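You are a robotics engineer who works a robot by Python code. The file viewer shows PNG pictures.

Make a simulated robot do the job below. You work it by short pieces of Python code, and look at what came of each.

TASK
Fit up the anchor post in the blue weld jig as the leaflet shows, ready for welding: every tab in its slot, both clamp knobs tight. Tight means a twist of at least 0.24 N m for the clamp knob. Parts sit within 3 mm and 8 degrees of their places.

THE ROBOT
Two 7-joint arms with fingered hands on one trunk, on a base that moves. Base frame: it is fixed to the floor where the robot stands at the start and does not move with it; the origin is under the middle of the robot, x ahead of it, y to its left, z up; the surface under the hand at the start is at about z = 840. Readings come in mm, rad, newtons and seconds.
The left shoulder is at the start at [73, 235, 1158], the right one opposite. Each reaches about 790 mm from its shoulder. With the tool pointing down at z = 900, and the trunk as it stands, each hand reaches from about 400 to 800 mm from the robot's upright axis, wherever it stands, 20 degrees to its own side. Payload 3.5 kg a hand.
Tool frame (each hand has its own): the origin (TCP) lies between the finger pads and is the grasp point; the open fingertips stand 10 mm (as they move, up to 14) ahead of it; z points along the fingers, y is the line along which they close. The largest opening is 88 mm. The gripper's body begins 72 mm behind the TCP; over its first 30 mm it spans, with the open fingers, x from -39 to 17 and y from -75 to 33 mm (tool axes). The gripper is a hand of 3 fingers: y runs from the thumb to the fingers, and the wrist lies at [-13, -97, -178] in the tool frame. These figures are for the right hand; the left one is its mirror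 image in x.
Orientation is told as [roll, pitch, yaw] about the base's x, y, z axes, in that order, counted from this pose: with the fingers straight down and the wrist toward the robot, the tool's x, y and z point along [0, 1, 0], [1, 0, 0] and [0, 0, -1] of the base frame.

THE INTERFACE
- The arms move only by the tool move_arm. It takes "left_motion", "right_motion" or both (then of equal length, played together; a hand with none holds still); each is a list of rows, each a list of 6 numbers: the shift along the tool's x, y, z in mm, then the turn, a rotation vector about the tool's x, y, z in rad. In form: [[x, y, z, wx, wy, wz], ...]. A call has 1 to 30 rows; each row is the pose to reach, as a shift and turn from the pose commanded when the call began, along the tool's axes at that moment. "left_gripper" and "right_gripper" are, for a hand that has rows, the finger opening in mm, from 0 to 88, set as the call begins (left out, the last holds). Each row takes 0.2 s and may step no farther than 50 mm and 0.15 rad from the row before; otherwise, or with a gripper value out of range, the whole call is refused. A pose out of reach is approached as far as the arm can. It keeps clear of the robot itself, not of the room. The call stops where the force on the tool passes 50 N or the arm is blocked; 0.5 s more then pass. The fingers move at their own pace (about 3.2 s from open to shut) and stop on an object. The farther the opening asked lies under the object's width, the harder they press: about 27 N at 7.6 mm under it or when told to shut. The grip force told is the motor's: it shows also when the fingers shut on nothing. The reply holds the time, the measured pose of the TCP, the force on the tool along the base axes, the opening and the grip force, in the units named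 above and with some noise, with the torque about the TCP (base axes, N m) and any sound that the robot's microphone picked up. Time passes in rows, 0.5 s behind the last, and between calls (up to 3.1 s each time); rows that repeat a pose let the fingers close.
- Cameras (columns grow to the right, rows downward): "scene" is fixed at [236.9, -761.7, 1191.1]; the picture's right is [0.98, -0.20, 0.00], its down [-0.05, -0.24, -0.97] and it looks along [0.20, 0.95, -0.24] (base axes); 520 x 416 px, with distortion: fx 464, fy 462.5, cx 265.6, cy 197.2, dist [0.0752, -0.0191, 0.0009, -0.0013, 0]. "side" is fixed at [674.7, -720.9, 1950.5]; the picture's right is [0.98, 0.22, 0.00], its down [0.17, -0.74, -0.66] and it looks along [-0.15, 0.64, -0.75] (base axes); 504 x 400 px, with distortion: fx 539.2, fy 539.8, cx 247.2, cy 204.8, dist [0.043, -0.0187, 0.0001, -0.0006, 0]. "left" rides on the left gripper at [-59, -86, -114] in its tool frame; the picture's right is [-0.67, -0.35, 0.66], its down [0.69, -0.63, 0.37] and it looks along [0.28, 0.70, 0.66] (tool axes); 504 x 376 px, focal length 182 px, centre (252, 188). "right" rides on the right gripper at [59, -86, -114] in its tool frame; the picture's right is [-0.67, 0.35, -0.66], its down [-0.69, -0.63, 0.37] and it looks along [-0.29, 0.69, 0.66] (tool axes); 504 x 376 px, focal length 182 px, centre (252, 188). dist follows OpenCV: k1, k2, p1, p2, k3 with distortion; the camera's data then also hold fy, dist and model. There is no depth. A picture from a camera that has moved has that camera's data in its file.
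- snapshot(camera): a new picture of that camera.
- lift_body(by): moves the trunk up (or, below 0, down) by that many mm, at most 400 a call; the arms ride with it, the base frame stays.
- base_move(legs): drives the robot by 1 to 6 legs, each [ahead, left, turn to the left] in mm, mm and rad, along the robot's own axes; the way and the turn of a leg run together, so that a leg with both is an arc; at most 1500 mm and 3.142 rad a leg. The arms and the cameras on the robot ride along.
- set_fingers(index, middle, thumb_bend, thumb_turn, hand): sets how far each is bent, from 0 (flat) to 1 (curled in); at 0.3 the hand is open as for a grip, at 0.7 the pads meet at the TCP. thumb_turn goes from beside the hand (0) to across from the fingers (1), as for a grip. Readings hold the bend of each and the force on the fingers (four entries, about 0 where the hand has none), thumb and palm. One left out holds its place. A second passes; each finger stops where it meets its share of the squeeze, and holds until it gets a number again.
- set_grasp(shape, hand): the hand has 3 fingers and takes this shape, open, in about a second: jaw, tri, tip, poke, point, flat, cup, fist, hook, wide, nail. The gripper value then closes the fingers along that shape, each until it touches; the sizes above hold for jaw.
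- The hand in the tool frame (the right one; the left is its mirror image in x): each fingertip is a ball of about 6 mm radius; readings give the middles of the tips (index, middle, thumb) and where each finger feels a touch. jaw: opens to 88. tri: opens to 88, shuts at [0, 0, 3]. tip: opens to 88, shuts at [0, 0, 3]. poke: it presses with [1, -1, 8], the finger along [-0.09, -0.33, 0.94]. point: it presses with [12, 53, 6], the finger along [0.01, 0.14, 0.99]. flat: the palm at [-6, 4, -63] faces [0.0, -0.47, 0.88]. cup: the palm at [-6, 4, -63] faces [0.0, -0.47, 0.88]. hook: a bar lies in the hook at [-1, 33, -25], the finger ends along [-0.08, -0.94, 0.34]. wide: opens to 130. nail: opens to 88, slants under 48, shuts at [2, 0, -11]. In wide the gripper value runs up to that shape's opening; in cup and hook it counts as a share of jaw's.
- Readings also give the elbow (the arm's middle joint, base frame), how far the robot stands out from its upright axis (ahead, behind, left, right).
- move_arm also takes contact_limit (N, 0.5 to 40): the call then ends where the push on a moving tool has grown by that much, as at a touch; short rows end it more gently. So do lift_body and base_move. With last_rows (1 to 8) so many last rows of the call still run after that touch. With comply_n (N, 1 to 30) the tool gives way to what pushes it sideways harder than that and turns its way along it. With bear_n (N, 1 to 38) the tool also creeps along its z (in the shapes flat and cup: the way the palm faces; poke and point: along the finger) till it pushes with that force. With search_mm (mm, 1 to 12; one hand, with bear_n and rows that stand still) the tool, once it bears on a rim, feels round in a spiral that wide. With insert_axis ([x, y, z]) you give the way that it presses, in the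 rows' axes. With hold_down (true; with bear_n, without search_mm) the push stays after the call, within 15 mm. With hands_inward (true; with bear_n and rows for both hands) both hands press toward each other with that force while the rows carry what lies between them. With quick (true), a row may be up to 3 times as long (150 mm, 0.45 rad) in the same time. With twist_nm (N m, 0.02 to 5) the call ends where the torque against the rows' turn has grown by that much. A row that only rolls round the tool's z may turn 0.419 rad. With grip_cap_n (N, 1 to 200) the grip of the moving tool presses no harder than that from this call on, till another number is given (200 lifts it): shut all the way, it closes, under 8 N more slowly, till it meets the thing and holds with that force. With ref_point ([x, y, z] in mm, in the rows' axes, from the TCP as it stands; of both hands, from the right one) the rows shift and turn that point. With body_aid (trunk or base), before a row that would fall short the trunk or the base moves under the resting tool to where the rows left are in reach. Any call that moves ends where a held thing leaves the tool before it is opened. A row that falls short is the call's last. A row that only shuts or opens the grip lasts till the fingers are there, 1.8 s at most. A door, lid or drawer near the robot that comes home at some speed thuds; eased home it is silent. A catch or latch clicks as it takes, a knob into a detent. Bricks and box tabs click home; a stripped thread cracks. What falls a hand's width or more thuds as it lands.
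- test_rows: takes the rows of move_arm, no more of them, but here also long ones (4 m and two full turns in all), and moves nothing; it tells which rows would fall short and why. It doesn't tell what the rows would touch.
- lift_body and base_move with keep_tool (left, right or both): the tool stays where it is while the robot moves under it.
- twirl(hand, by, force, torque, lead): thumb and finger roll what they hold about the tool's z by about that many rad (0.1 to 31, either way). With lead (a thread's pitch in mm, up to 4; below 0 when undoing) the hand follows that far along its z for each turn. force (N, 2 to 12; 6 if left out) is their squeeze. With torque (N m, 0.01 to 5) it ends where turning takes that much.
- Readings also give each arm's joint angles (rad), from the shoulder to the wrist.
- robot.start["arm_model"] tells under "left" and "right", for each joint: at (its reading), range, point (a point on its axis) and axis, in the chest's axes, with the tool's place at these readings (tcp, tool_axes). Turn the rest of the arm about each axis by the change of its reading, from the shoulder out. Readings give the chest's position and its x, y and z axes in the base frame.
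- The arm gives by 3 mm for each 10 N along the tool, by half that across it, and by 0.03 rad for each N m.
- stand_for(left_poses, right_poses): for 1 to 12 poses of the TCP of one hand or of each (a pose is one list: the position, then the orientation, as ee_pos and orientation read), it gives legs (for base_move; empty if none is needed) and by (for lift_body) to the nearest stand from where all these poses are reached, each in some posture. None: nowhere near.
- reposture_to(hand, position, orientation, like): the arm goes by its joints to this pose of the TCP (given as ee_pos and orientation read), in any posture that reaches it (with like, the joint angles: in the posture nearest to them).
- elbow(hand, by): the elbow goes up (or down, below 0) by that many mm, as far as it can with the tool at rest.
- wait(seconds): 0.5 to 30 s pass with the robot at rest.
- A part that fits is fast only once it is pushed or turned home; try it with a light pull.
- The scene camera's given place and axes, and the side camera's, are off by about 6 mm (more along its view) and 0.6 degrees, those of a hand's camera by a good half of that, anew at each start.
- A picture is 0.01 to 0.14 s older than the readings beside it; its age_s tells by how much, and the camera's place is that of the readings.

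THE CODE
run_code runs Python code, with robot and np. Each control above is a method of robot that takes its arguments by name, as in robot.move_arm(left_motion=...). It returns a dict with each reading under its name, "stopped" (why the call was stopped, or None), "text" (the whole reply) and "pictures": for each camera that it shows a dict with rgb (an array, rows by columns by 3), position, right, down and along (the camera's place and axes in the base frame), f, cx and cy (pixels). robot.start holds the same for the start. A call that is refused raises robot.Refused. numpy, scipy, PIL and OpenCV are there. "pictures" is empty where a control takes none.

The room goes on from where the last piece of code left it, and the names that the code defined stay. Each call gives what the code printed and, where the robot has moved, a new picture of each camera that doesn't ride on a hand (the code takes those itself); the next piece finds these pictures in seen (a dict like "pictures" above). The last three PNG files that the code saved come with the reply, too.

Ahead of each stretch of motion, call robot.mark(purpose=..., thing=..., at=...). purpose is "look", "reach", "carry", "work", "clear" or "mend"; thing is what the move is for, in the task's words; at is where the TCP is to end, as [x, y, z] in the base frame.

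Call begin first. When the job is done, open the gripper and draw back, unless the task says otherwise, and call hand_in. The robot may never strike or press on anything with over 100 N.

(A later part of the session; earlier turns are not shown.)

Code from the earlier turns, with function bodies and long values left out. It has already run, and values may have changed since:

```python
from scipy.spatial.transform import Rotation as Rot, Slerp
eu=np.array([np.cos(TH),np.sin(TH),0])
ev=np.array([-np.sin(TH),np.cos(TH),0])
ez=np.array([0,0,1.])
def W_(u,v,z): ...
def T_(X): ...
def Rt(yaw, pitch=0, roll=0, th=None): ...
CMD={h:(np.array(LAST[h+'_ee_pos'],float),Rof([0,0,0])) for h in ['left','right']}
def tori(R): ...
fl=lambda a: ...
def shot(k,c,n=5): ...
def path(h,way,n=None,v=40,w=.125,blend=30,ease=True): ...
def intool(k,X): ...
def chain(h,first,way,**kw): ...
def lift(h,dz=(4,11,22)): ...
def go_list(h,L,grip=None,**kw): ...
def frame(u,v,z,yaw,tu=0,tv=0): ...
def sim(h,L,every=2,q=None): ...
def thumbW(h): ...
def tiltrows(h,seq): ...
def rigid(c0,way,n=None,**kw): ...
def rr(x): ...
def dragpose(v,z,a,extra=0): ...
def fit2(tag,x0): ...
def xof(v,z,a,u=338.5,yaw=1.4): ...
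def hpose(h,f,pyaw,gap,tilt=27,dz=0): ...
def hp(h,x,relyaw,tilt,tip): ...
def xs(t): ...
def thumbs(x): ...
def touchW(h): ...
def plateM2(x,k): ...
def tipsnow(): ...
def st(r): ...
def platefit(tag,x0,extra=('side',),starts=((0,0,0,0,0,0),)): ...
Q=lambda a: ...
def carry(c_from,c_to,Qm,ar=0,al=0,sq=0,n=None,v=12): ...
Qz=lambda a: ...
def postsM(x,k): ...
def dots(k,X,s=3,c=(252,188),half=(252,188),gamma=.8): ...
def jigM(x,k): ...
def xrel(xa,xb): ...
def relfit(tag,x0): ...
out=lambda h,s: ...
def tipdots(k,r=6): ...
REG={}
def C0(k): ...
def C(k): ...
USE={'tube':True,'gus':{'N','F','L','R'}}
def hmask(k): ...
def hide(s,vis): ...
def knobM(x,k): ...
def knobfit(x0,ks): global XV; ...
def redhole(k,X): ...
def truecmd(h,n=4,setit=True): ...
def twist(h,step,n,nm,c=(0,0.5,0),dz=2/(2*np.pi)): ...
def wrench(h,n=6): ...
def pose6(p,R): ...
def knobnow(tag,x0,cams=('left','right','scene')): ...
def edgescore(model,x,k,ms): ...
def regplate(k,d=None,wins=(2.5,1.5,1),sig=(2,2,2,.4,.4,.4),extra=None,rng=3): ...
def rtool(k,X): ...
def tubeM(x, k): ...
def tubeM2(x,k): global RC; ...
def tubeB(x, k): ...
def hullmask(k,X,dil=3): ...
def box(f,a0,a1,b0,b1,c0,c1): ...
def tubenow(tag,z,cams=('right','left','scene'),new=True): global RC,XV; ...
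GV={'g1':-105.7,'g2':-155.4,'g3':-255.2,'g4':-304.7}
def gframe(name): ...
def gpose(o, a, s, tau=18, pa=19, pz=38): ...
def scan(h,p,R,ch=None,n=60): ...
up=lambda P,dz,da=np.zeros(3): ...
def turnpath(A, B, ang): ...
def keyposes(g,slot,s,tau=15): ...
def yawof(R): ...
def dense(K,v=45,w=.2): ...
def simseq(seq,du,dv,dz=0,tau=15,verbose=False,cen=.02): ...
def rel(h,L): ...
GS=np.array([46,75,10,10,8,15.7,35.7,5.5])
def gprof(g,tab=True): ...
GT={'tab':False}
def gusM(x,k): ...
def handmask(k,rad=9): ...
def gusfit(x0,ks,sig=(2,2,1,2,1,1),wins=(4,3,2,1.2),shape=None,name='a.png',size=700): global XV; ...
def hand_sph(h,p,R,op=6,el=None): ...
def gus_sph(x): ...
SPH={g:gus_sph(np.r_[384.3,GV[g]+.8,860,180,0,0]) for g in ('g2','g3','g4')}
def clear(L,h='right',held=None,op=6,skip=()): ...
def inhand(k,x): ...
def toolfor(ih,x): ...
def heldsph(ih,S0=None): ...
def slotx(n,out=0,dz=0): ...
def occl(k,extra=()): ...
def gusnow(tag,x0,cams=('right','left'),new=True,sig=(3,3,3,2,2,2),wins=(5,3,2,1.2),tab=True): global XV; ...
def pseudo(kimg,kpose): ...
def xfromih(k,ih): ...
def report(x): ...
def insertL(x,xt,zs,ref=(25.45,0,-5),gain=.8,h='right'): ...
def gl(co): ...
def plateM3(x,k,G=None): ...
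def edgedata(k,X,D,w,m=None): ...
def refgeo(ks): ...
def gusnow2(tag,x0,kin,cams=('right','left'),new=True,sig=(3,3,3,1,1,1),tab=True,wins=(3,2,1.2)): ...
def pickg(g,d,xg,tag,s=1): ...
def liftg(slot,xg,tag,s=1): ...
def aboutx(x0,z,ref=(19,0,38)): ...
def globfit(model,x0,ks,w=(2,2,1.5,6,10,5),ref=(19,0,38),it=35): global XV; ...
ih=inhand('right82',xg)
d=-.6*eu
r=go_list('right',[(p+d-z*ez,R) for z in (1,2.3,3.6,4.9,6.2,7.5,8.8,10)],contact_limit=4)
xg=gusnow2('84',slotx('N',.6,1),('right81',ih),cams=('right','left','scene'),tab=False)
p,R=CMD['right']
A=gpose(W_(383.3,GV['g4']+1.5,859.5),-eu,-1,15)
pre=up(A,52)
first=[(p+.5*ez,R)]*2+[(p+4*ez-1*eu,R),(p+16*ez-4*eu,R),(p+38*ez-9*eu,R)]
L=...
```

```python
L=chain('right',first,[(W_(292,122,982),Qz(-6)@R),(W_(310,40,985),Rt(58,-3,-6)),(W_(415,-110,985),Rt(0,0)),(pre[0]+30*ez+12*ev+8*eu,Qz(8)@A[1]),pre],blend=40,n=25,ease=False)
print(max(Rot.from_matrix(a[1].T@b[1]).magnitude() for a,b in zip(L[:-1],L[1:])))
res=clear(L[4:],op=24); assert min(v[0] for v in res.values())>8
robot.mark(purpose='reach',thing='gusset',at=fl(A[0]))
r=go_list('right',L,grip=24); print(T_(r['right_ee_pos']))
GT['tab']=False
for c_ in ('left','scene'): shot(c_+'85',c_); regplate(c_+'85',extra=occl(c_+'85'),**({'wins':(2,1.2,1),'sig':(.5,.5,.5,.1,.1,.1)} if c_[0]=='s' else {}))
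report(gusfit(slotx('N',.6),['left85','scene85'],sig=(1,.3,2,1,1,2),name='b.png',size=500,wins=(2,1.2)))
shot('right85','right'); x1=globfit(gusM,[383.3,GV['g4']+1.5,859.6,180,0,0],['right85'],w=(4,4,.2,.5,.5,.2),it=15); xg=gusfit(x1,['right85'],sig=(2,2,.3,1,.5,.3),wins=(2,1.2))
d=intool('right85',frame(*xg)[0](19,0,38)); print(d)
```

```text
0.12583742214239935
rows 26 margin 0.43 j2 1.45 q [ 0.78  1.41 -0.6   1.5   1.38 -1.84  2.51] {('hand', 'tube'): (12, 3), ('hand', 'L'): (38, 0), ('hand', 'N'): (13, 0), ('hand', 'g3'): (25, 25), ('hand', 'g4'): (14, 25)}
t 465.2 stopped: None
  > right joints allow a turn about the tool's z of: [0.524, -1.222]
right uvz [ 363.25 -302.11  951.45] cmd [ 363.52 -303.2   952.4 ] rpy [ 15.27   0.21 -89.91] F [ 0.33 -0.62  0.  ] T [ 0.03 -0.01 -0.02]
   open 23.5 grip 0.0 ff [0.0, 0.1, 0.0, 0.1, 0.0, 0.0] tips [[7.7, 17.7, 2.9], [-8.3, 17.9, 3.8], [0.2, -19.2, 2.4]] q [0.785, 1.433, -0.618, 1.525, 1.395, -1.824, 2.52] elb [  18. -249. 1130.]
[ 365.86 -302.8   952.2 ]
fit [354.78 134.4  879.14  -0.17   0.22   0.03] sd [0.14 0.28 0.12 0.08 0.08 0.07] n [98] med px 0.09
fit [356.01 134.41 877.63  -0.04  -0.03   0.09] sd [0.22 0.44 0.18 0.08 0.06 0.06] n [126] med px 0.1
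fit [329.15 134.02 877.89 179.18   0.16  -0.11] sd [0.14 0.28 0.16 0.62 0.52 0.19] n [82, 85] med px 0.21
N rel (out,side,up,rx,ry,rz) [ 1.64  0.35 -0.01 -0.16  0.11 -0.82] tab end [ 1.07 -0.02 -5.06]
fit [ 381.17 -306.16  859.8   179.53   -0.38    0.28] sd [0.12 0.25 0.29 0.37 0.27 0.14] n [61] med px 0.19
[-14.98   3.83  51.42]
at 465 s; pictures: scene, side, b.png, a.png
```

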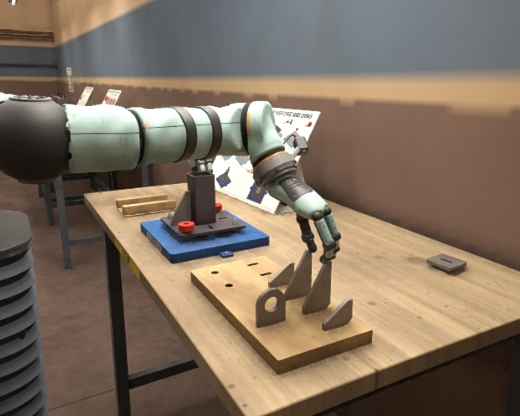

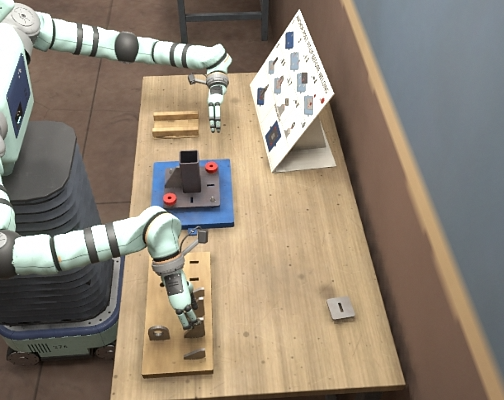

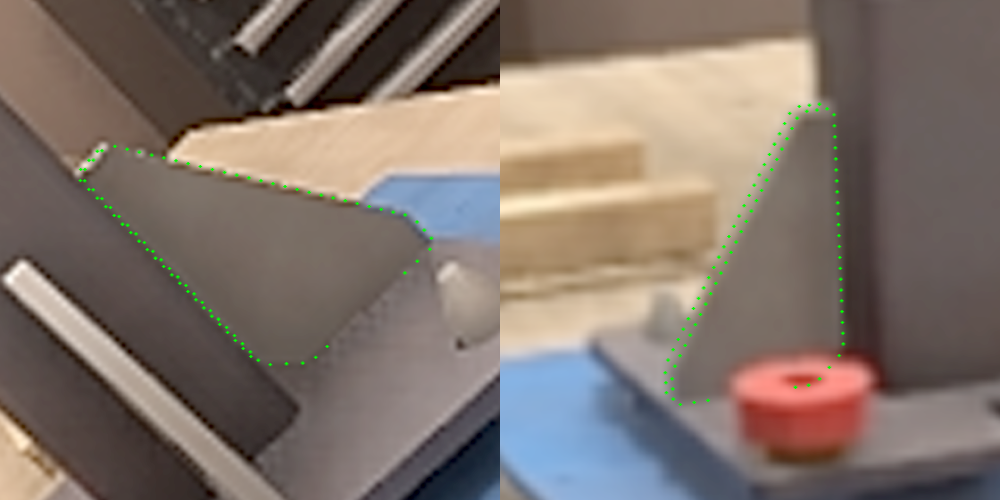

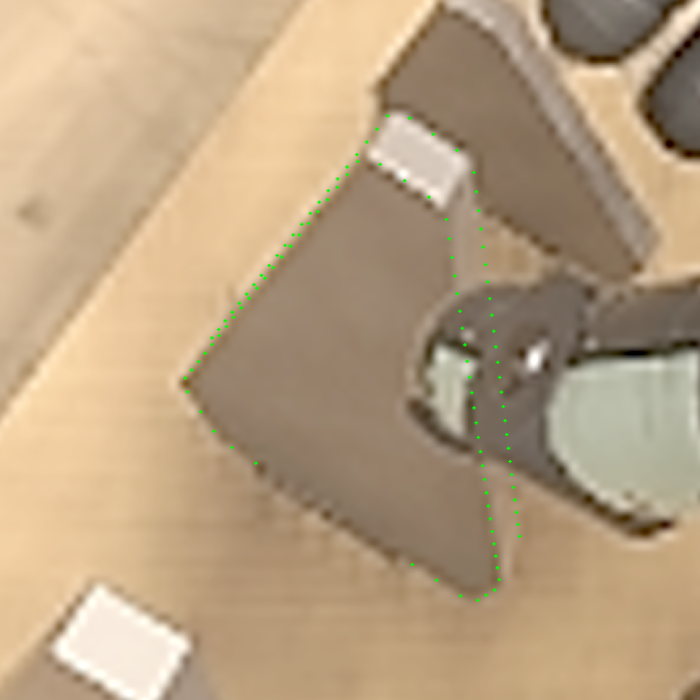

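```python
def liftg(slot,xg,tag,s=1):
    robot.mark(purpose='carry',thing='gusset',at=fl(gpose(*gframe(slot),s,15)[0]))
    r=go_list('right',[CMD['right']]+lift('right',(2,5,9,16,28))); k='right'+tag
    shot(k,'right'); GT['tab']=True
    x1=globfit(gusM,xg+[0,0,29.5,0,0,0],[k])
    x=gusfit(x1,[k],sig=(1,1,.7,2,4,2),wins=(2,1.2)); ih=inhand(k,x); print('in hand',ih[0]+ih[1]@[19,0,38],np.degrees(Rot.from_matrix(ih[1]).as_euler('xyz'))); return ih,x
xg=pickg('g4',d-[0,.8,0],xg,'86',-1); ih,x=liftg('F',xg,'86',-1)
shot('scene86','scene'); x2=gusfit(x,['right86','scene86'],sig=(1,1,.7,2,4,2),wins=(2,1.2))
```

```text
t 467.1 stopped: None
  > right joints allow a turn about the tool's z of: [0.524, -1.222]
right uvz [ 360.97 -306.63  902.38] cmd [ 361.   -306.73  900.87] rpy [ 15.28   0.12 -89.92] F [0.54 0.05 0.5 ] T [ 0.01  0.01 -0.02]
   open 23.5 grip 0.0 ff [0.1, 0.0, 0.0, 0.1, 0.0, 0.0] tips [[7.7, 17.7, 2.9], [-8.3, 17.9, 3.8], [0.2, -19.2, 2.4]] q [0.71, 1.388, -0.642, 1.503, 1.286, -1.71, 2.519] elb [  13. -251. 1108.]
fit [ 383.29 -307.3   859.59  178.73   -0.25    0.14] sd [0.09 0.31 0.46 0.61 0.23 0.11] n [54] med px 0.11
[2.04 0.09 5.48]
t 468.3 stopped: None
  > left_mean force: [-0.32, 0.03, -0.08]
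  > right_mean force: [0.15, 0.06, 0.25]
  > right_touch: [[8.5, 2.3, 3.4], [-7.9, 2.0, 3.0], [-0.6, -4.1, 2.5]]
  > right joints allow a turn about the tool's z of: [0.524, -1.222]
right uvz [ 362.31 -306.9   899.55] cmd [ 362.21 -307.09  899.22] rpy [ 15.31   0.13 -89.86] F [-0.99  0.2  -0.3 ] T [0.01 0.02 0.03]
   open 0.0 grip 10.3 ff [1.8, 1.7, 0.0, 0.0, 3.6, 0.0] tips [[7.5, 7.0, 3.3], [-7.1, 7.3, 4.1], [-0.4, -8.3, 2.4]] q [0.714, 1.377, -0.644, 1.489, 1.278, -1.705, 2.512] elb [  17. -247. 1106.]
t 469.9 stopped: None
  > right_touch: [[7.1, 3.3, 3.2], [-7.1, 2.2, 3.1], [0.2, -3.1, 3.7]]
  > right joints allow a turn about the tool's z of: [0.524, -1.222]
right uvz [ 360.51 -304.89  928.21] cmd [ 362.21 -307.09  927.22] rpy [ 15.23   0.06 -89.85] F [ 0.66  0.11 -1.2 ] T [-0.03 -0.   -0.01]
   open 0.2 grip 9.7 ff [5.3, 4.7, 0.0, 0.1, 10.1, 0.0] tips [[7.5, 6.8, 4.7], [-7.6, 7.1, 3.5], [0.4, -7.7, 3.1]] q [0.74, 1.417, -0.623, 1.522, 1.342, -1.768, 2.519] elb [  14. -249. 1119.]
fit [ 380.39 -304.24  887.98  179.99    2.56    1.05] sd [0.11 0.37 0.64 0.55 0.31 0.14] n [62] med px 0.16
in hand [1.02 1.06 2.27] [ 177.53   16.28 -179.85]
fit [ 380.7  -303.84  888.63  180.75    4.51    0.68] sd [0.11 0.17 0.17 0.35 0.24 0.14] n [60, 69] med px 0.21
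at 470 s; pictures: scene, side, b.png, a.png
```

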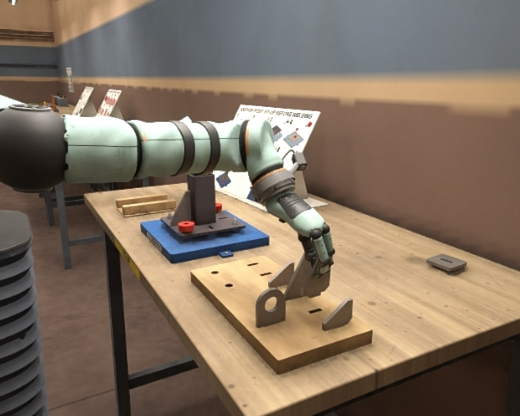

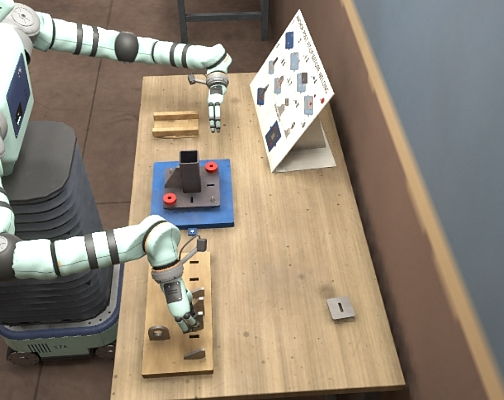

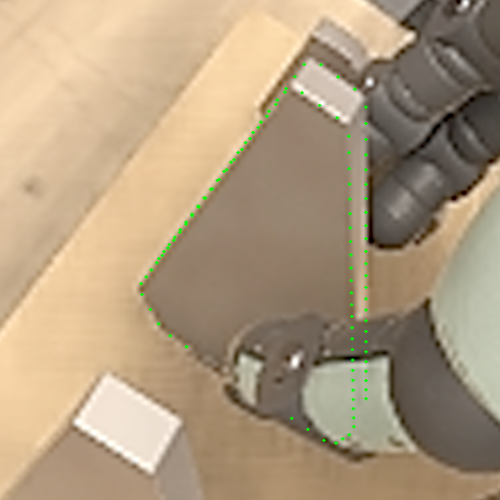

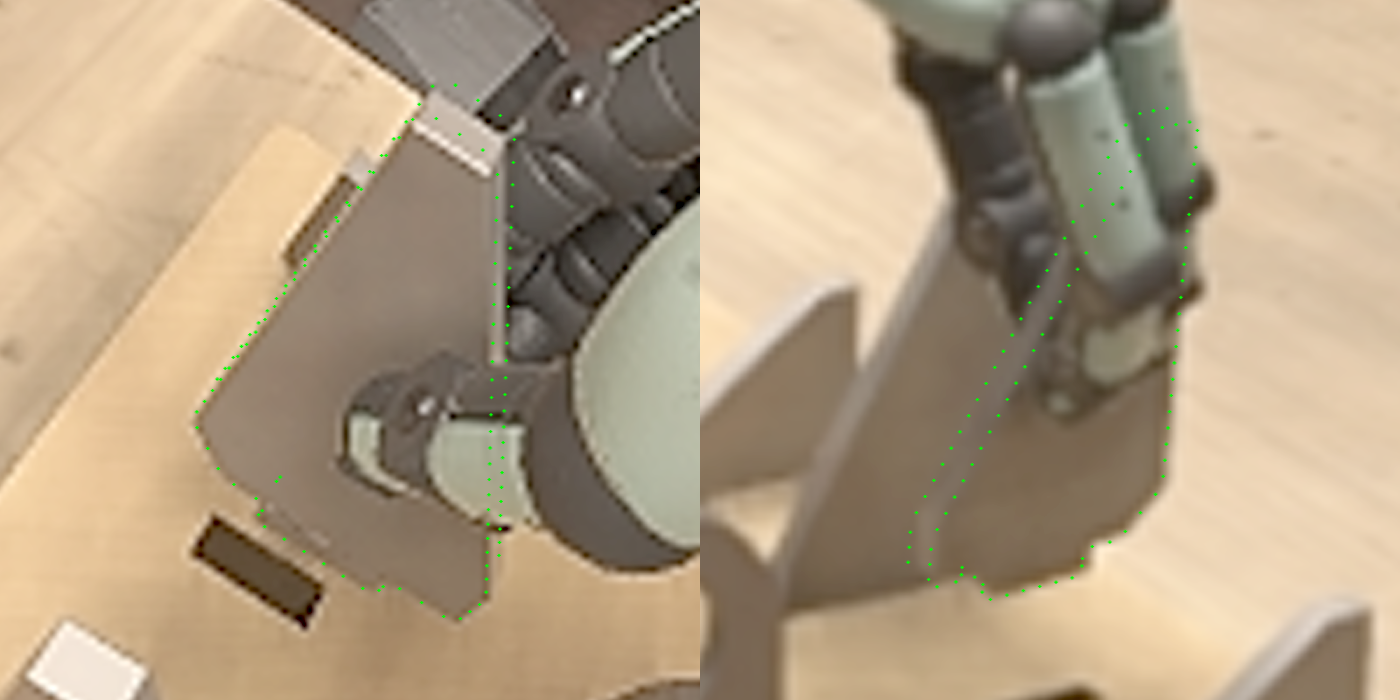

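```python
BIAS=0*eu+2.3*ev
Hv=toolfor(ih,slotx('F',4,11)); Hv=(Hv[0]+BIAS,Hv[1]); print(T_(Hv[0]),tori(Hv[1]))
Rc=CMD['right'][1]
L=path('right',[(W_(380,-305,992),Qz(6)@Rc),(W_(425,-130,992),Qz(85)@Rc),(W_(415,60,975),Qz(-12)@Hv[1]),(Hv[0]+30*ez+5*eu,Hv[1]),Hv],blend=30)
print(max(Rot.from_matrix(a[1].T@b[1]).magnitude() for a,b in zip(L[:-1],L[1:])))
res=clear(L,held=heldsph(ih)); assert min(v[0] for v in res.values())>0
r=go_list('right',L); print(T_(r['right_ee_pos']))
xg=gusnow2('87',slotx('F',4,11),('right86',ih),cams=('right','left','scene','side'))
```

```text
[405.4  135.53 928.74] [16.27 -2.51 90.14]
0.120642055365508
rows 30 margin 0.42 j2 1.46 q [ 1.29  0.54 -0.6   0.79  2.38 -2.06 -0.37] {('hand', 'g3'): (26, 0), ('held', 'rack'): (32, 0), ('held', 'eye'): (30, 0), ('held', 'g3'): (7, 5), ('hand', 'tube'): (11, 29), ('held', 'tube'): (1, 29), ('held', 'plate'): (3, 29), ('hand', 'L'): (34, 29), ('held', 'kFL'): (33, 28), ('held', 'L'): (31, 29), ('hand', 'kFL'): (34, 29)}
t 477.0 stopped: None
  > right_touch: [[6.7, 2.9, 3.5], [-7.8, 2.3, 2.4], [-0.4, -3.0, 3.3]]
  > right joints allow a turn about the tool's z of: [3.142, -0.175]
right uvz [406.09 135.01 927.78] cmd [405.4  135.53 928.74] rpy [16.51 -2.49 90.14] F [-0.92  0.07 -1.1 ] T [0.02 0.   0.02]
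   open 0.9 grip 9.9 ff [5.0, 4.6, 0.1, 0.0, 9.7, 0.0] tips [[7.4, 6.0, 3.8], [-7.8, 5.9, 3.2], [0.4, -7.7, 3.1]] q [1.276, 0.541, -0.586, 0.813, 2.381, -2.072, -0.349] elb [ 186.  -37. 1067.]
[406.18 135.88 928.5 ]
fit [354.04 136.91 876.69  -0.36   0.05   0.07] sd [0.07 0.03 0.14 0.05 0.09 0.08] n [74] med px 0.08
fit [355.22 134.46 879.18  -0.23   0.15   0.06] sd [0.17 0.31 0.14 0.09 0.12 0.08] n [75] med px 0.09
fit [356.02 134.41 877.58  -0.04  -0.04   0.11] sd [0.22 0.44 0.19 0.08 0.07 0.06] n [100] med px 0.1
fit [356.21 134.68 877.91  -0.07  -0.04   0.03] sd [0.14 0.34 0.38 0.08 0.09 0.09] n [98] med px 0.1
from the hold: F rel (out,side,up,rx,ry,rz) [ 6.26 -0.56 11.37 -0.06  0.17  0.37] tab end [ 5.7 -0.4  6.3]
fit [388.05 133.46 888.68  -0.19  -0.68  -0.91] sd [0.07 0.16 0.14 0.37 0.15 0.09] n [56, 62, 90, 69, 39] med px 0.24
F rel (out,side,up,rx,ry,rz) [ 7.27 -0.92 10.78 -0.67 -0.92 -0.19] tab end [ 6.79 -1.06  6.19]
at 477 s; pictures: scene, side, a.png
```

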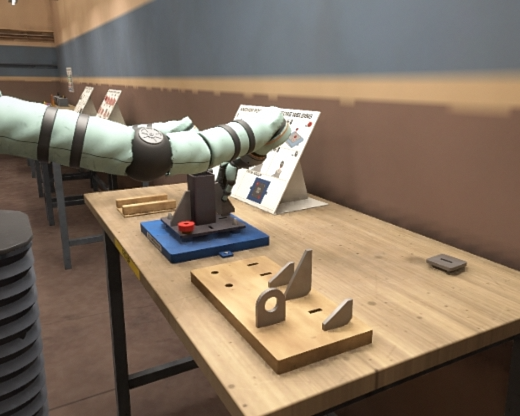

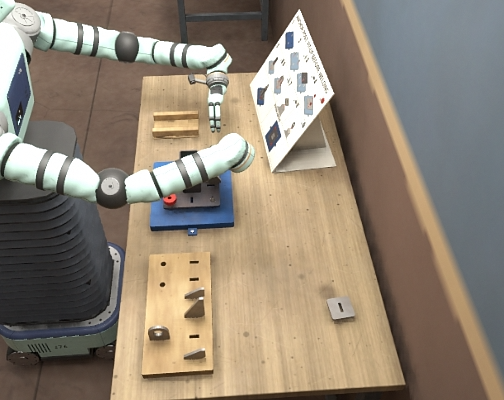

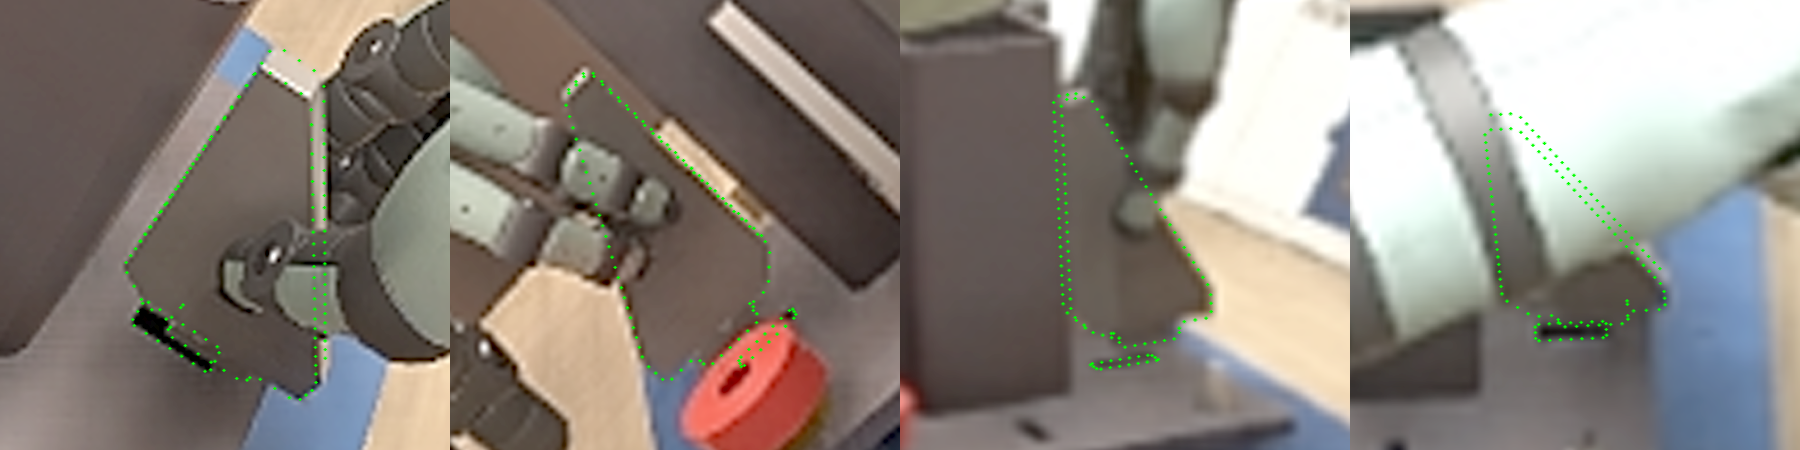

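```python
x=gusfit(xfromih('right87',ih)+[.8,0,0,0,0,0],['right87p','right87','left87','scene87'],sig=(3,3,3,2,2,2),wins=(1.5,1.2,1),shape=[1,1.5,.5,.5,.5,.5,.5,.5],name='b.png'); report(x)
GS[:]=(GS+x[6:]+[47.05,73.3,9.42,9.81,7.94,15.28,35.04,5.51])/3; print(GS)
xg=gusfit(x[:6],['right87p','right87','left87','scene87'],sig=(3,3,3,2,2,2),wins=(1.5,1.2,1),name=None); report(xg)
ih=inhand('right87',xg)
L=insertL(xg,slotx('F',1.3),(9,7.5),gain=.7); L[0]=((L[0][0]*.65+CMD['right'][0]*.35),L[0][1])
res=clear(L); r=go_list('right',L)
xg=gusnow2('88',slotx('F',1.3,7.5),('right86',ih),cams=('right','left','scene'),wins=(1.5,1.2,1))
```

```text
fit [387.97 133.64 889.01   0.03  -1.12  -0.84  47.25  73.71   9.51   9.05   7.75  15.28  35.45   5.32] sd [0.08 0.19 0.22 0.42 0.23 0.1  0.23 0.29 0.3  0.39 0.27 0.23 0.22 0.25] n [59, 62, 92, 62] med px 0.18
F rel (out,side,up,rx,ry,rz) [ 7.18 -0.73 11.11 -1.12 -0.84  0.03] tab end [ 6.7  -0.81  6.49]
[46.93 73.94  9.34  9.32  7.96 15.32 35.33  5.28]
fit [388.04 133.5  888.83  -0.18  -1.22  -0.93] sd [0.07 0.17 0.12 0.42 0.15 0.09] n [54, 59, 89, 60] med px 0.18
F rel (out,side,up,rx,ry,rz) [ 7.25 -0.87 10.93 -1.22 -0.93 -0.18] tab end [ 6.66 -1.06  6.07]
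rows 2 margin 0.47 j2 0.54 q [ 1.25  0.54 -0.58  0.83  2.39 -2.06 -0.35] {('hand', 'tube'): (5, 1), ('hand', 'plate'): (37, 1), ('hand', 'kFL'): (31, 1), ('hand', 'L'): (29, 1)}
t 477.9 stopped: None
  > right_touch: [[7.0, 3.1, 3.0], [-8.5, 2.1, 3.3], [0.4, -2.7, 2.2]]
  > right joints allow a turn about the tool's z of: [3.142, -0.175]
right uvz [399.17 135.5  925.43] cmd [399.87 135.9  925.02] rpy [17.06 -3.47 90.14] F [ 0.64 -0.3  -0.7 ] T [0.02 0.01 0.02]
   open 1.0 grip 9.3 ff [5.3, 4.5, 0.1, 0.0, 9.8, 0.1] tips [[7.2, 5.6, 3.1], [-7.8, 5.9, 3.2], [0.4, -7.7, 3.1]] q [1.246, 0.553, -0.581, 0.86, 2.393, -2.063, -0.333] elb [ 182.  -46. 1067.]
fit [354.06 136.87 877.64  -0.33   0.17  -0.04] sd [0.07 0.03 0.13 0.05 0.09 0.07] n [75] med px 0.08
fit [355.26 134.55 879.21  -0.28   0.1    0.09] sd [0.16 0.31 0.14 0.09 0.11 0.08] n [78] med px 0.09
fit [356.05 134.39 877.52  -0.04  -0.06   0.09] sd [0.22 0.44 0.18 0.08 0.06 0.06] n [101] med px 0.1
from the hold: F rel (out,side,up,rx,ry,rz) [-0.06  0.29  7.78 -0.37 -0.26 -0.19] tab end [-0.72  0.17  2.62]
fit [380.63 135.   885.93  -0.5    0.02   0.25] sd [0.09 0.19 0.14 0.43 0.16 0.1 ] n [51, 47, 65, 38] med px 0.24
F rel (out,side,up,rx,ry,rz) [-0.16  0.63  8.03  0.02  0.25 -0.5 ] tab end [-0.86  0.41  2.65]
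at 478 s; pictures: scene, side, b.png, a.png
```

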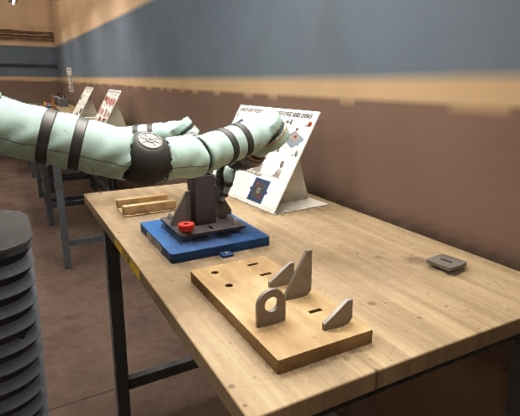

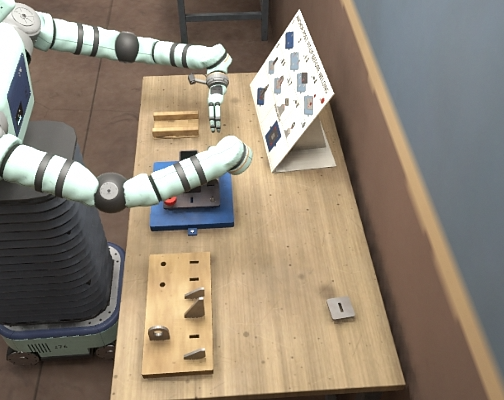

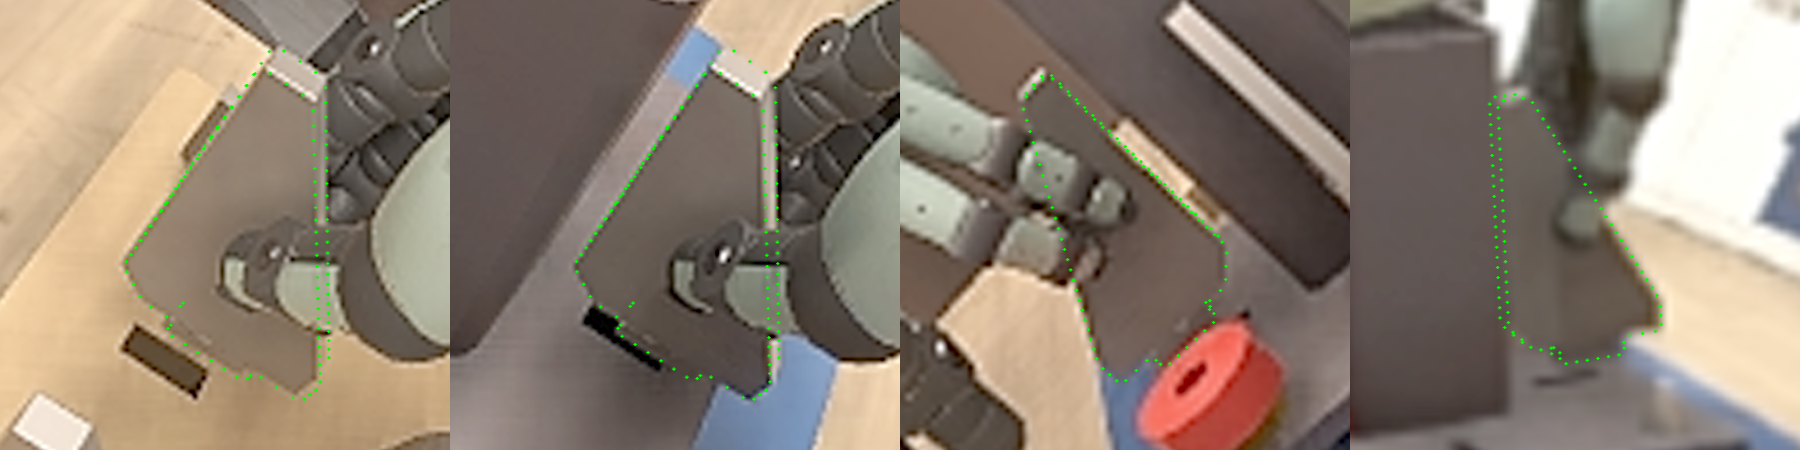

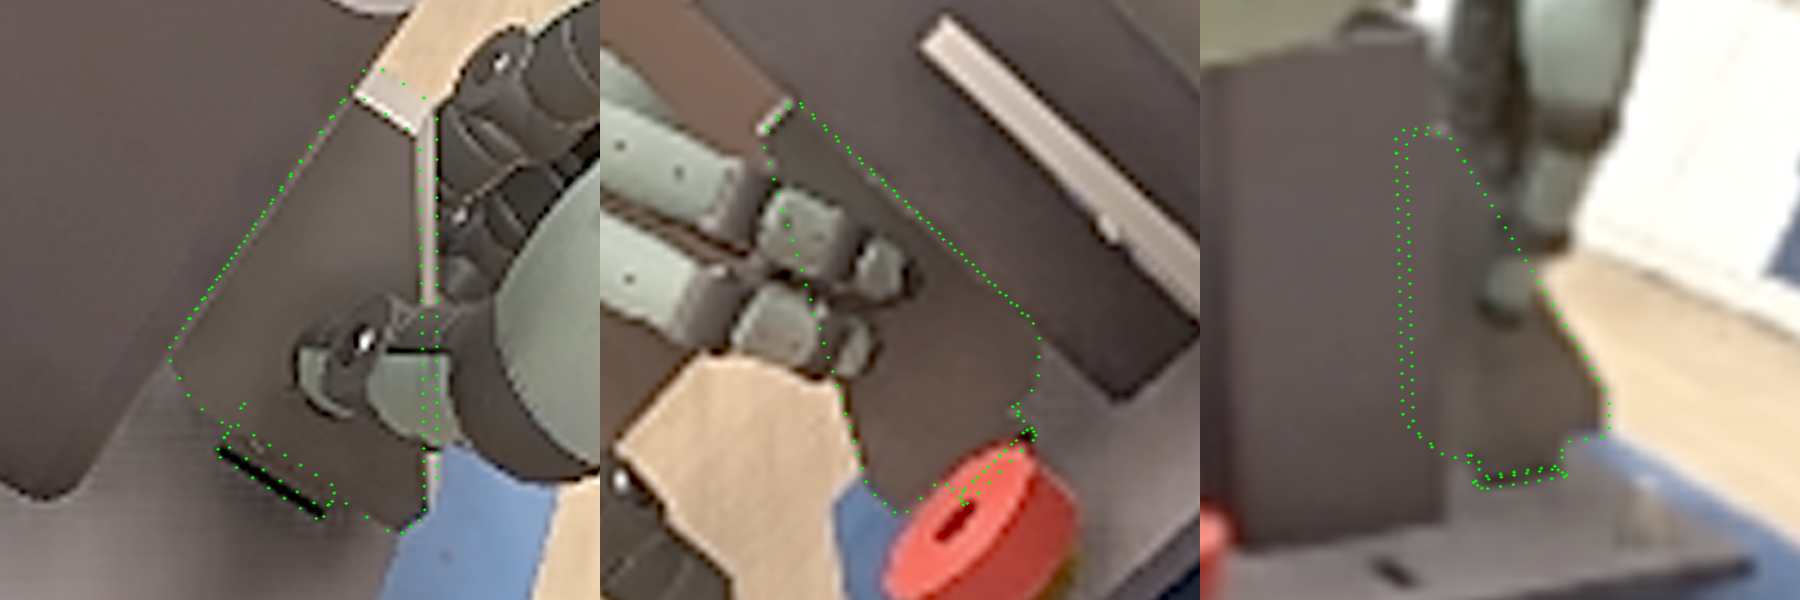

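```python
p,R=CMD['right']; d=.6*eu-.3*ev
r=go_list('right',[(p+d-z*ez,R) for z in (1.2,2.5,3.8,5.1,6.4,7.7,9,10.3,11.3)],contact_limit=4); print(T_(r['right_ee_pos']))
xg=gusnow2('89',slotx('F',.6,1),('right86',ih),cams=('right','left','scene'),tab=False,wins=(2,1.2,1)); truecmd('right')
```

```text
t 480.1 stopped: stopped in row 9 (right hand): the force on the tool changed by as much as was asked; the commanded pose now lies on the row's line, as far along as the tool got
  > right_touch: [[6.7, 1.3, 3.0], [-8.3, 2.3, 3.1], [0.2, -3.6, 2.9]]
  > right joints allow a turn about the tool's z of: [3.142, -0.175]
  > stopped in row 9 (right hand): the force on the tool changed by as much as was asked; the commanded pose now lies on the row's line, as far along as the tool got
right uvz [400.16 136.62 917.37] cmd [399.76 136.9  917.76] rpy [17.05 -3.3  90.19] F [ 1.77 -0.02  0.5 ] T [-0.01  0.   -0.02]
   open 0.3 grip 10.3 ff [5.6, 5.0, 0.1, 0.0, 11.0, 0.0] tips [[7.2, 5.6, 3.1], [-7.8, 5.9, 3.2], [1.1, -7.8, 3.2]] q [1.237, 0.545, -0.579, 0.848, 2.379, -2.054, -0.353] elb [ 184.  -46. 1063.]
[399.98 137.15 918.6 ]
fit [355.05 137.83 877.38  -0.3    0.11  -0.04] sd [0.07 0.03 0.13 0.05 0.09 0.07] n [71] med px 0.09
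fit [355.22 134.48 879.15  -0.25   0.18   0.07] sd [0.16 0.31 0.13 0.08 0.11 0.08] n [79] med px 0.09
fit [356.07 134.39 877.53  -0.04  -0.06   0.09] sd [0.22 0.44 0.18 0.08 0.06 0.06] n [101] med px 0.1
from the hold: F rel (out,side,up,rx,ry,rz) [-0.06  0.27 -0.02 -0.48 -0.28 -0.16] tab end [-0.71  0.16 -5.18]
fit [380.64 134.55 878.37  -0.84  -0.18   0.14] sd [0.09 0.21 0.14 0.52 0.19 0.11] n [47, 41, 61, 30] med px 0.22
F rel (out,side,up,rx,ry,rz) [-0.15  0.18  0.47 -0.19  0.14 -0.84] tab end [-0.84 -0.21 -4.87]
right true cmd [400.97 136.04 916.97] [16.92 -3.36 90.23] rms 0.05 | mine [399.76 136.9  917.76] [17.   -3.36 90.23]
at 480 s; pictures: scene, side, a.png
```

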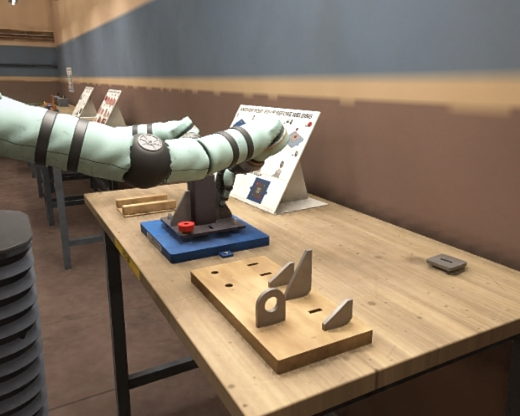

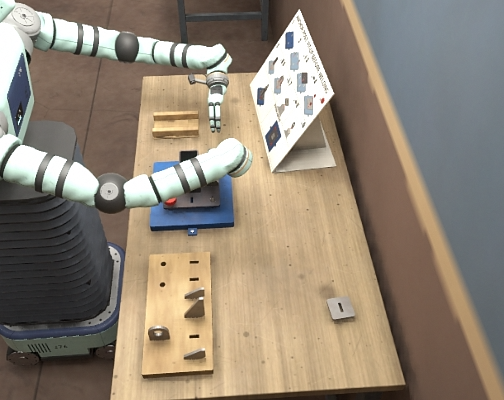

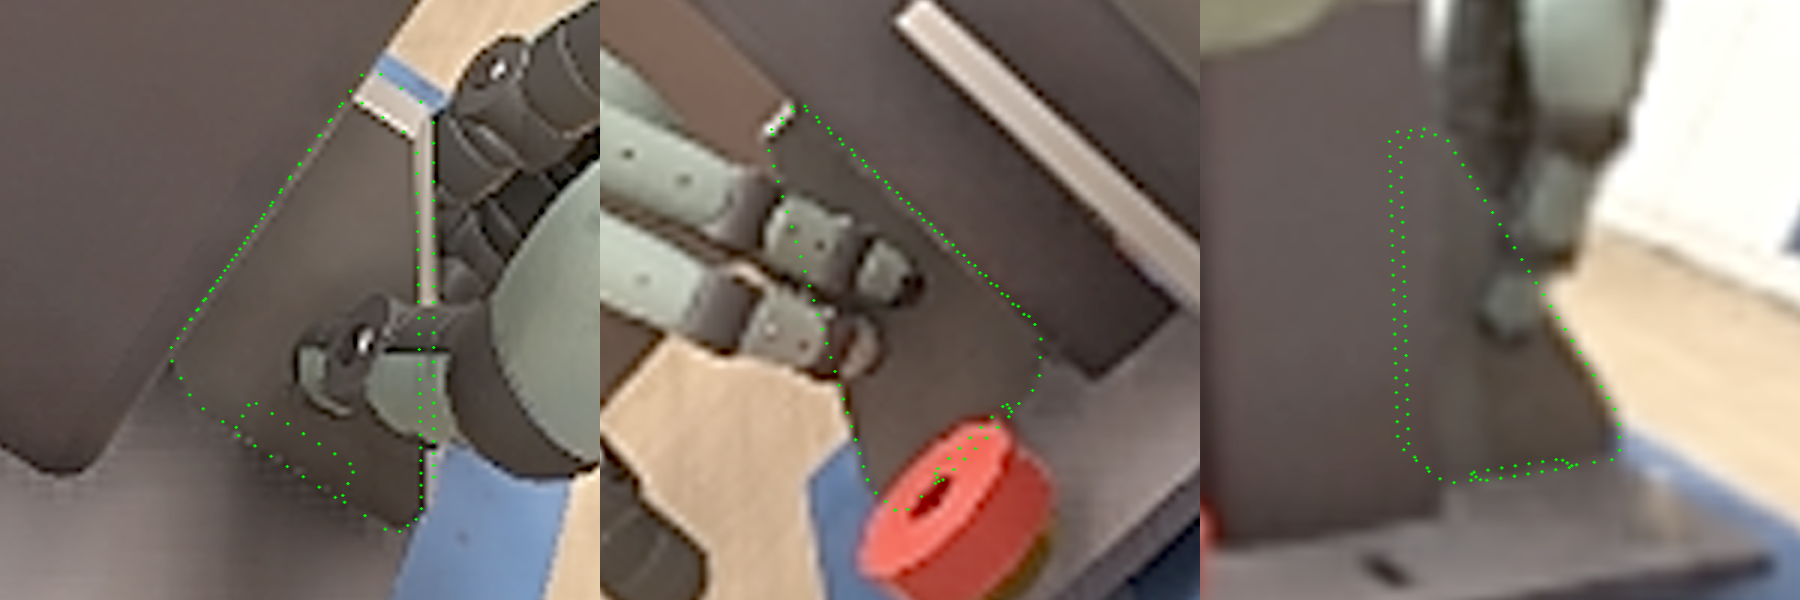

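```python
SPH['F']=gus_sph(slotx('F',.6)); USE['gus']={'R'}
p,R=CMD['right']
A=gpose(W_(382.5,GV['g3']-1,859.5),-eu,-1,15); pre=up(A,52)
first=[(p+.3*ez+.8*eu,R)]*2+[(p+4*ez+2*eu,R),(p+16*ez+5*eu,R),(p+38*ez+10*eu,R)]
L=chain('right',first,[(W_(418,125,985),Qz(-6)@R),(W_(420,40,988),Rt(58,-3,12)),(W_(425,-100,985),Rt(0,0,12)),(pre[0]+30*ez+12*ev+8*eu,Qz(8)@A[1]),pre],blend=40,n=25,ease=False)
print(max(Rot.from_matrix(a[1].T@b[1]).magnitude() for a,b in zip(L[:-1],L[1:])))
res=clear(L[4:],op=24); assert min(v[0] for v in res.values())>8
robot.mark(purpose='reach',thing='gusset',at=fl(A[0]))
r=go_list('right',L,grip=24); print(T_(r['right_ee_pos']))
GT['tab']=False
def checkg(tag,n,cams=('left','scene','side')):
    GT['tab']=False
    for c_ in cams:
        if c_+tag not in REG: shot(c_+tag,c_); regplate(c_+tag,extra=occl(c_+tag),**({'wins':(2,1.2,1),'sig':(.5,.5,.5,.1,.1,.1)} if c_[0]=='s' else {'sig':(2,2,2,.25,.25,.25)}))
    report(gusfit(slotx(n,.6),[c_+tag for c_ in cams],sig=(1,1,2,1,2,2),name='b.png',size=500,wins=(2,1.2)))
checkg('90','F')
shot('right90','right'); x1=globfit(gusM,[382.5,GV['g3']-1,859.6,180,0,0],['right90'],w=(4,4,.2,.5,.5,.2),it=15); xg=gusfit(x1,['right90'],sig=(2,2,.3,1,.5,.3),wins=(2,1.2))
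d=intool('right90',frame(*xg)[0](19,0,38)); print(d)
```

```text
0.12640767137509157
rows 26 margin 0.30 j2 1.44 q [ 0.83  1.4  -0.66  1.64  1.45 -1.98  2.7 ] {('hand', 'tube'): (17, 0), ('hand', 'L'): (39, 0), ('hand', 'F'): (13, 0), ('hand', 'g3'): (15, 25)}
t 488.4 stopped: None
  > right joints allow a turn about the tool's z of: [0.175, -1.396]
right uvz [ 361.87 -257.62  950.9 ] cmd [ 362.72 -256.2   952.4 ] rpy [ 14.9   -0.23 -89.86] F [-0.34 -0.42 -0.8 ] T [0.   0.   0.04]
   open 22.2 grip 0.1 ff [0.0, 0.0, 0.1, 0.0, 0.1, 0.1] tips [[7.6, 18.6, 3.0], [-7.2, 17.9, 2.5], [0.6, -19.5, 2.4]] q [0.824, 1.403, -0.649, 1.648, 1.457, -1.986, 2.707] elb [  26. -244. 1124.]
[ 362.63 -256.22  950.8 ]
fit [355.22 134.57 878.01  -0.16   0.26   0.1 ] sd [0.16 0.32 0.14 0.09 0.11 0.08] n [81] med px 0.09
fit [356.03 134.42 877.62  -0.05  -0.03   0.09] sd [0.22 0.44 0.19 0.08 0.07 0.06] n [102] med px 0.1
fit [356.31 134.57 877.78  -0.12  -0.02   0.  ] sd [0.13 0.34 0.37 0.07 0.08 0.09] n [102] med px 0.1
fit [381.19 134.59 878.3   -0.43   0.19  -0.  ] sd [0.12 0.48 0.14 0.62 0.47 0.19] n [71, 37, 76] med px 0.17
F rel (out,side,up,rx,ry,rz) [ 0.4   0.22  0.4   0.19 -0.   -0.43] tab end [-0.27  0.04 -4.88]
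fit [ 382.57 -257.98  859.66  179.72   -0.23    0.16] sd [0.11 0.23 0.28 0.32 0.18 0.13] n [70] med px 0.15
[-11.94  -0.09  51.86]
at 488 s; pictures: scene, side, b.png, a.png
```

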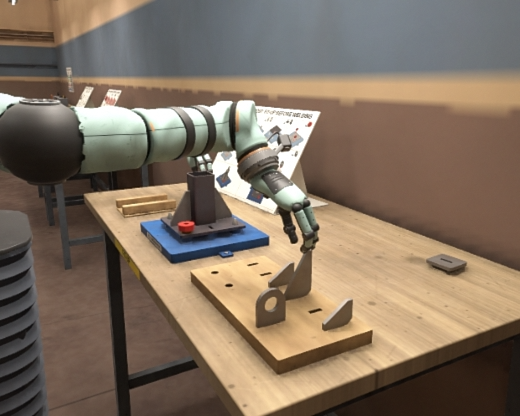

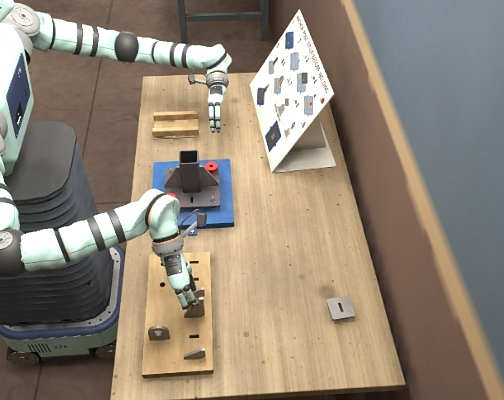

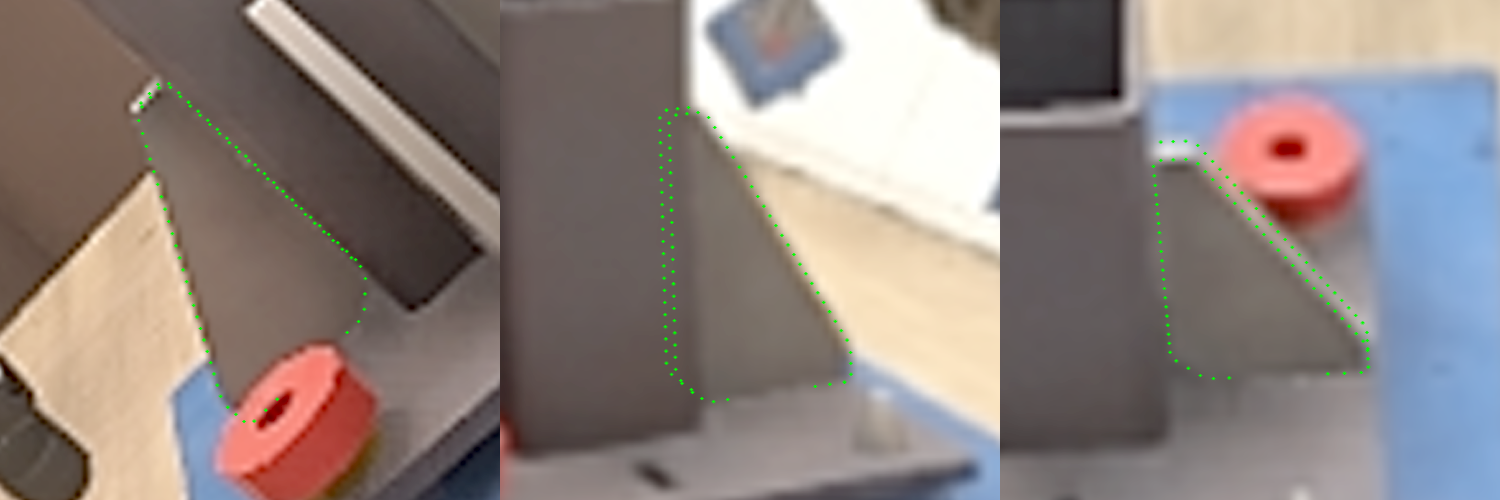

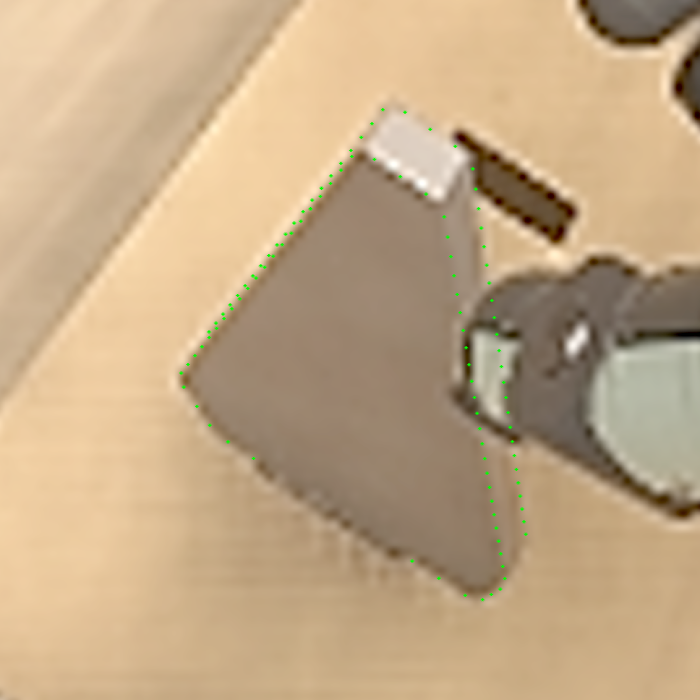

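```python
xg=pickg('g3',d+[0,0,.7],xg,'91',-1); ih,x=liftg('R',xg,'91',-1)
Hv=toolfor(ih,slotx('R',4,11)); Hv=(Hv[0]+1.5*ev,Hv[1]); print(T_(Hv[0]),tori(Hv[1]))
Rc=CMD['right'][1]
L=path('right',[(W_(368,-250,968),Qz(4)@Rc),(W_(385,-90,968),Qz(52)@Rc),(W_(357,70,965),Qz(-3)@Hv[1]),(Hv[0]+22*ez-3*ev,Hv[1]),Hv],blend=25)
res=clear(L,held=heldsph(ih))
```

```text
t 489.8 stopped: None
  > right joints allow a turn about the tool's z of: [0.349, -1.396]
right uvz [ 362.01 -256.71  897.78] cmd [ 363.43 -256.61  900.55] rpy [ 14.87  -0.07 -89.97] F [-0.31 -0.32  0.4 ] T [ 0.01 -0.   -0.01]
   open 22.2 grip 0.0 ff [0.0, 0.0, 0.1, 0.1, 0.0, 0.1] tips [[7.6, 18.6, 3.0], [-7.2, 17.9, 2.5], [0.6, -19.5, 2.4]] q [0.757, 1.335, -0.682, 1.609, 1.325, -1.876, 2.697] elb [  29. -238. 1101.]
fit [ 381.76 -257.05  859.58  176.95   -0.02    0.12] sd [0.1  0.32 0.47 0.63 0.27 0.11] n [49] med px 0.14
[ 0.78 -0.69  0.38]
t 490.9 stopped: None
  > left_mean force: [0.1, 0.67, -0.1]
  > right_mean force: [-0.34, -0.01, 0.45]
  > right_touch: [[7.9, 1.7, 3.3], [-6.2, 2.0, 3.6], [0.3, -3.8, 4.5]]
  > right joints allow a turn about the tool's z of: [0.349, -1.396]
right uvz [ 362.93 -256.46  901.38] cmd [ 363.12 -256.49  901.66] rpy [ 14.87  -0.07 -89.9 ] F [-0.09 -0.29  0.4 ] T [-0.02 -0.03 -0.04]
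   open 0.0 grip 7.2 ff [0.9, 1.4, 0.0, 0.0, 2.3, 0.1] tips [[9.2, 6.9, 4.2], [-7.1, 6.6, 4.1], [0.3, -9.5, 3.8]] q [0.759, 1.34, -0.679, 1.609, 1.332, -1.88, 2.695] elb [  29. -243. 1103.]
t 492.5 stopped: None
  > right_touch: [[8.0, 2.4, 4.4], [-8.1, 3.7, 3.5], [-1.0, -2.8, 3.7]]
  > right joints allow a turn about the tool's z of: [0.175, -1.396]
right uvz [ 361.49 -255.42  930.  ] cmd [ 363.12 -256.49  929.66] rpy [ 14.91  -0.09 -90.01] F [-0.22 -0.04 -0.5 ] T [ 0.01  0.02 -0.02]
   open 0.0 grip 9.6 ff [5.7, 4.8, 0.1, 0.1, 10.7, 0.0] tips [[8.5, 5.9, 4.2], [-7.8, 7.3, 3.3], [-1.2, -7.2, 3.2]] q [0.791, 1.381, -0.658, 1.642, 1.407, -1.944, 2.707] elb [  23. -243. 1115.]
fit [ 379.76 -255.28  887.7   178.98    2.12    1.63] sd [0.12 0.43 0.65 0.77 0.38 0.15] n [58] med px 0.15
in hand [-0.63  0.94  3.75] [ 178.08   16.58 -178.99]
[354.72  87.39 930.64] [16.54 -2.21  0.97]
rows 16 margin 0.33 j2 1.41 q [ 0.83  1.06 -0.65  2.05  1.23 -1.39  1.52] {('held', 'rack'): (32, 0), ('held', 's1'): (21, 3), ('hand', 'tube'): (8, 15), ('held', 'tube'): (-1, 15), ('held', 'plate'): (3, 15), ('hand', 'F'): (32, 15), ('held', 'kNR'): (37, 15), ('held', 'N'): (32, 15), ('held', 'F'): (32, 15), ('hand', 'kNR'): (36, 15), ('hand', 'N'): (39, 15)}
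at 492 s; pictures: scene, side, b.png, a.png
```

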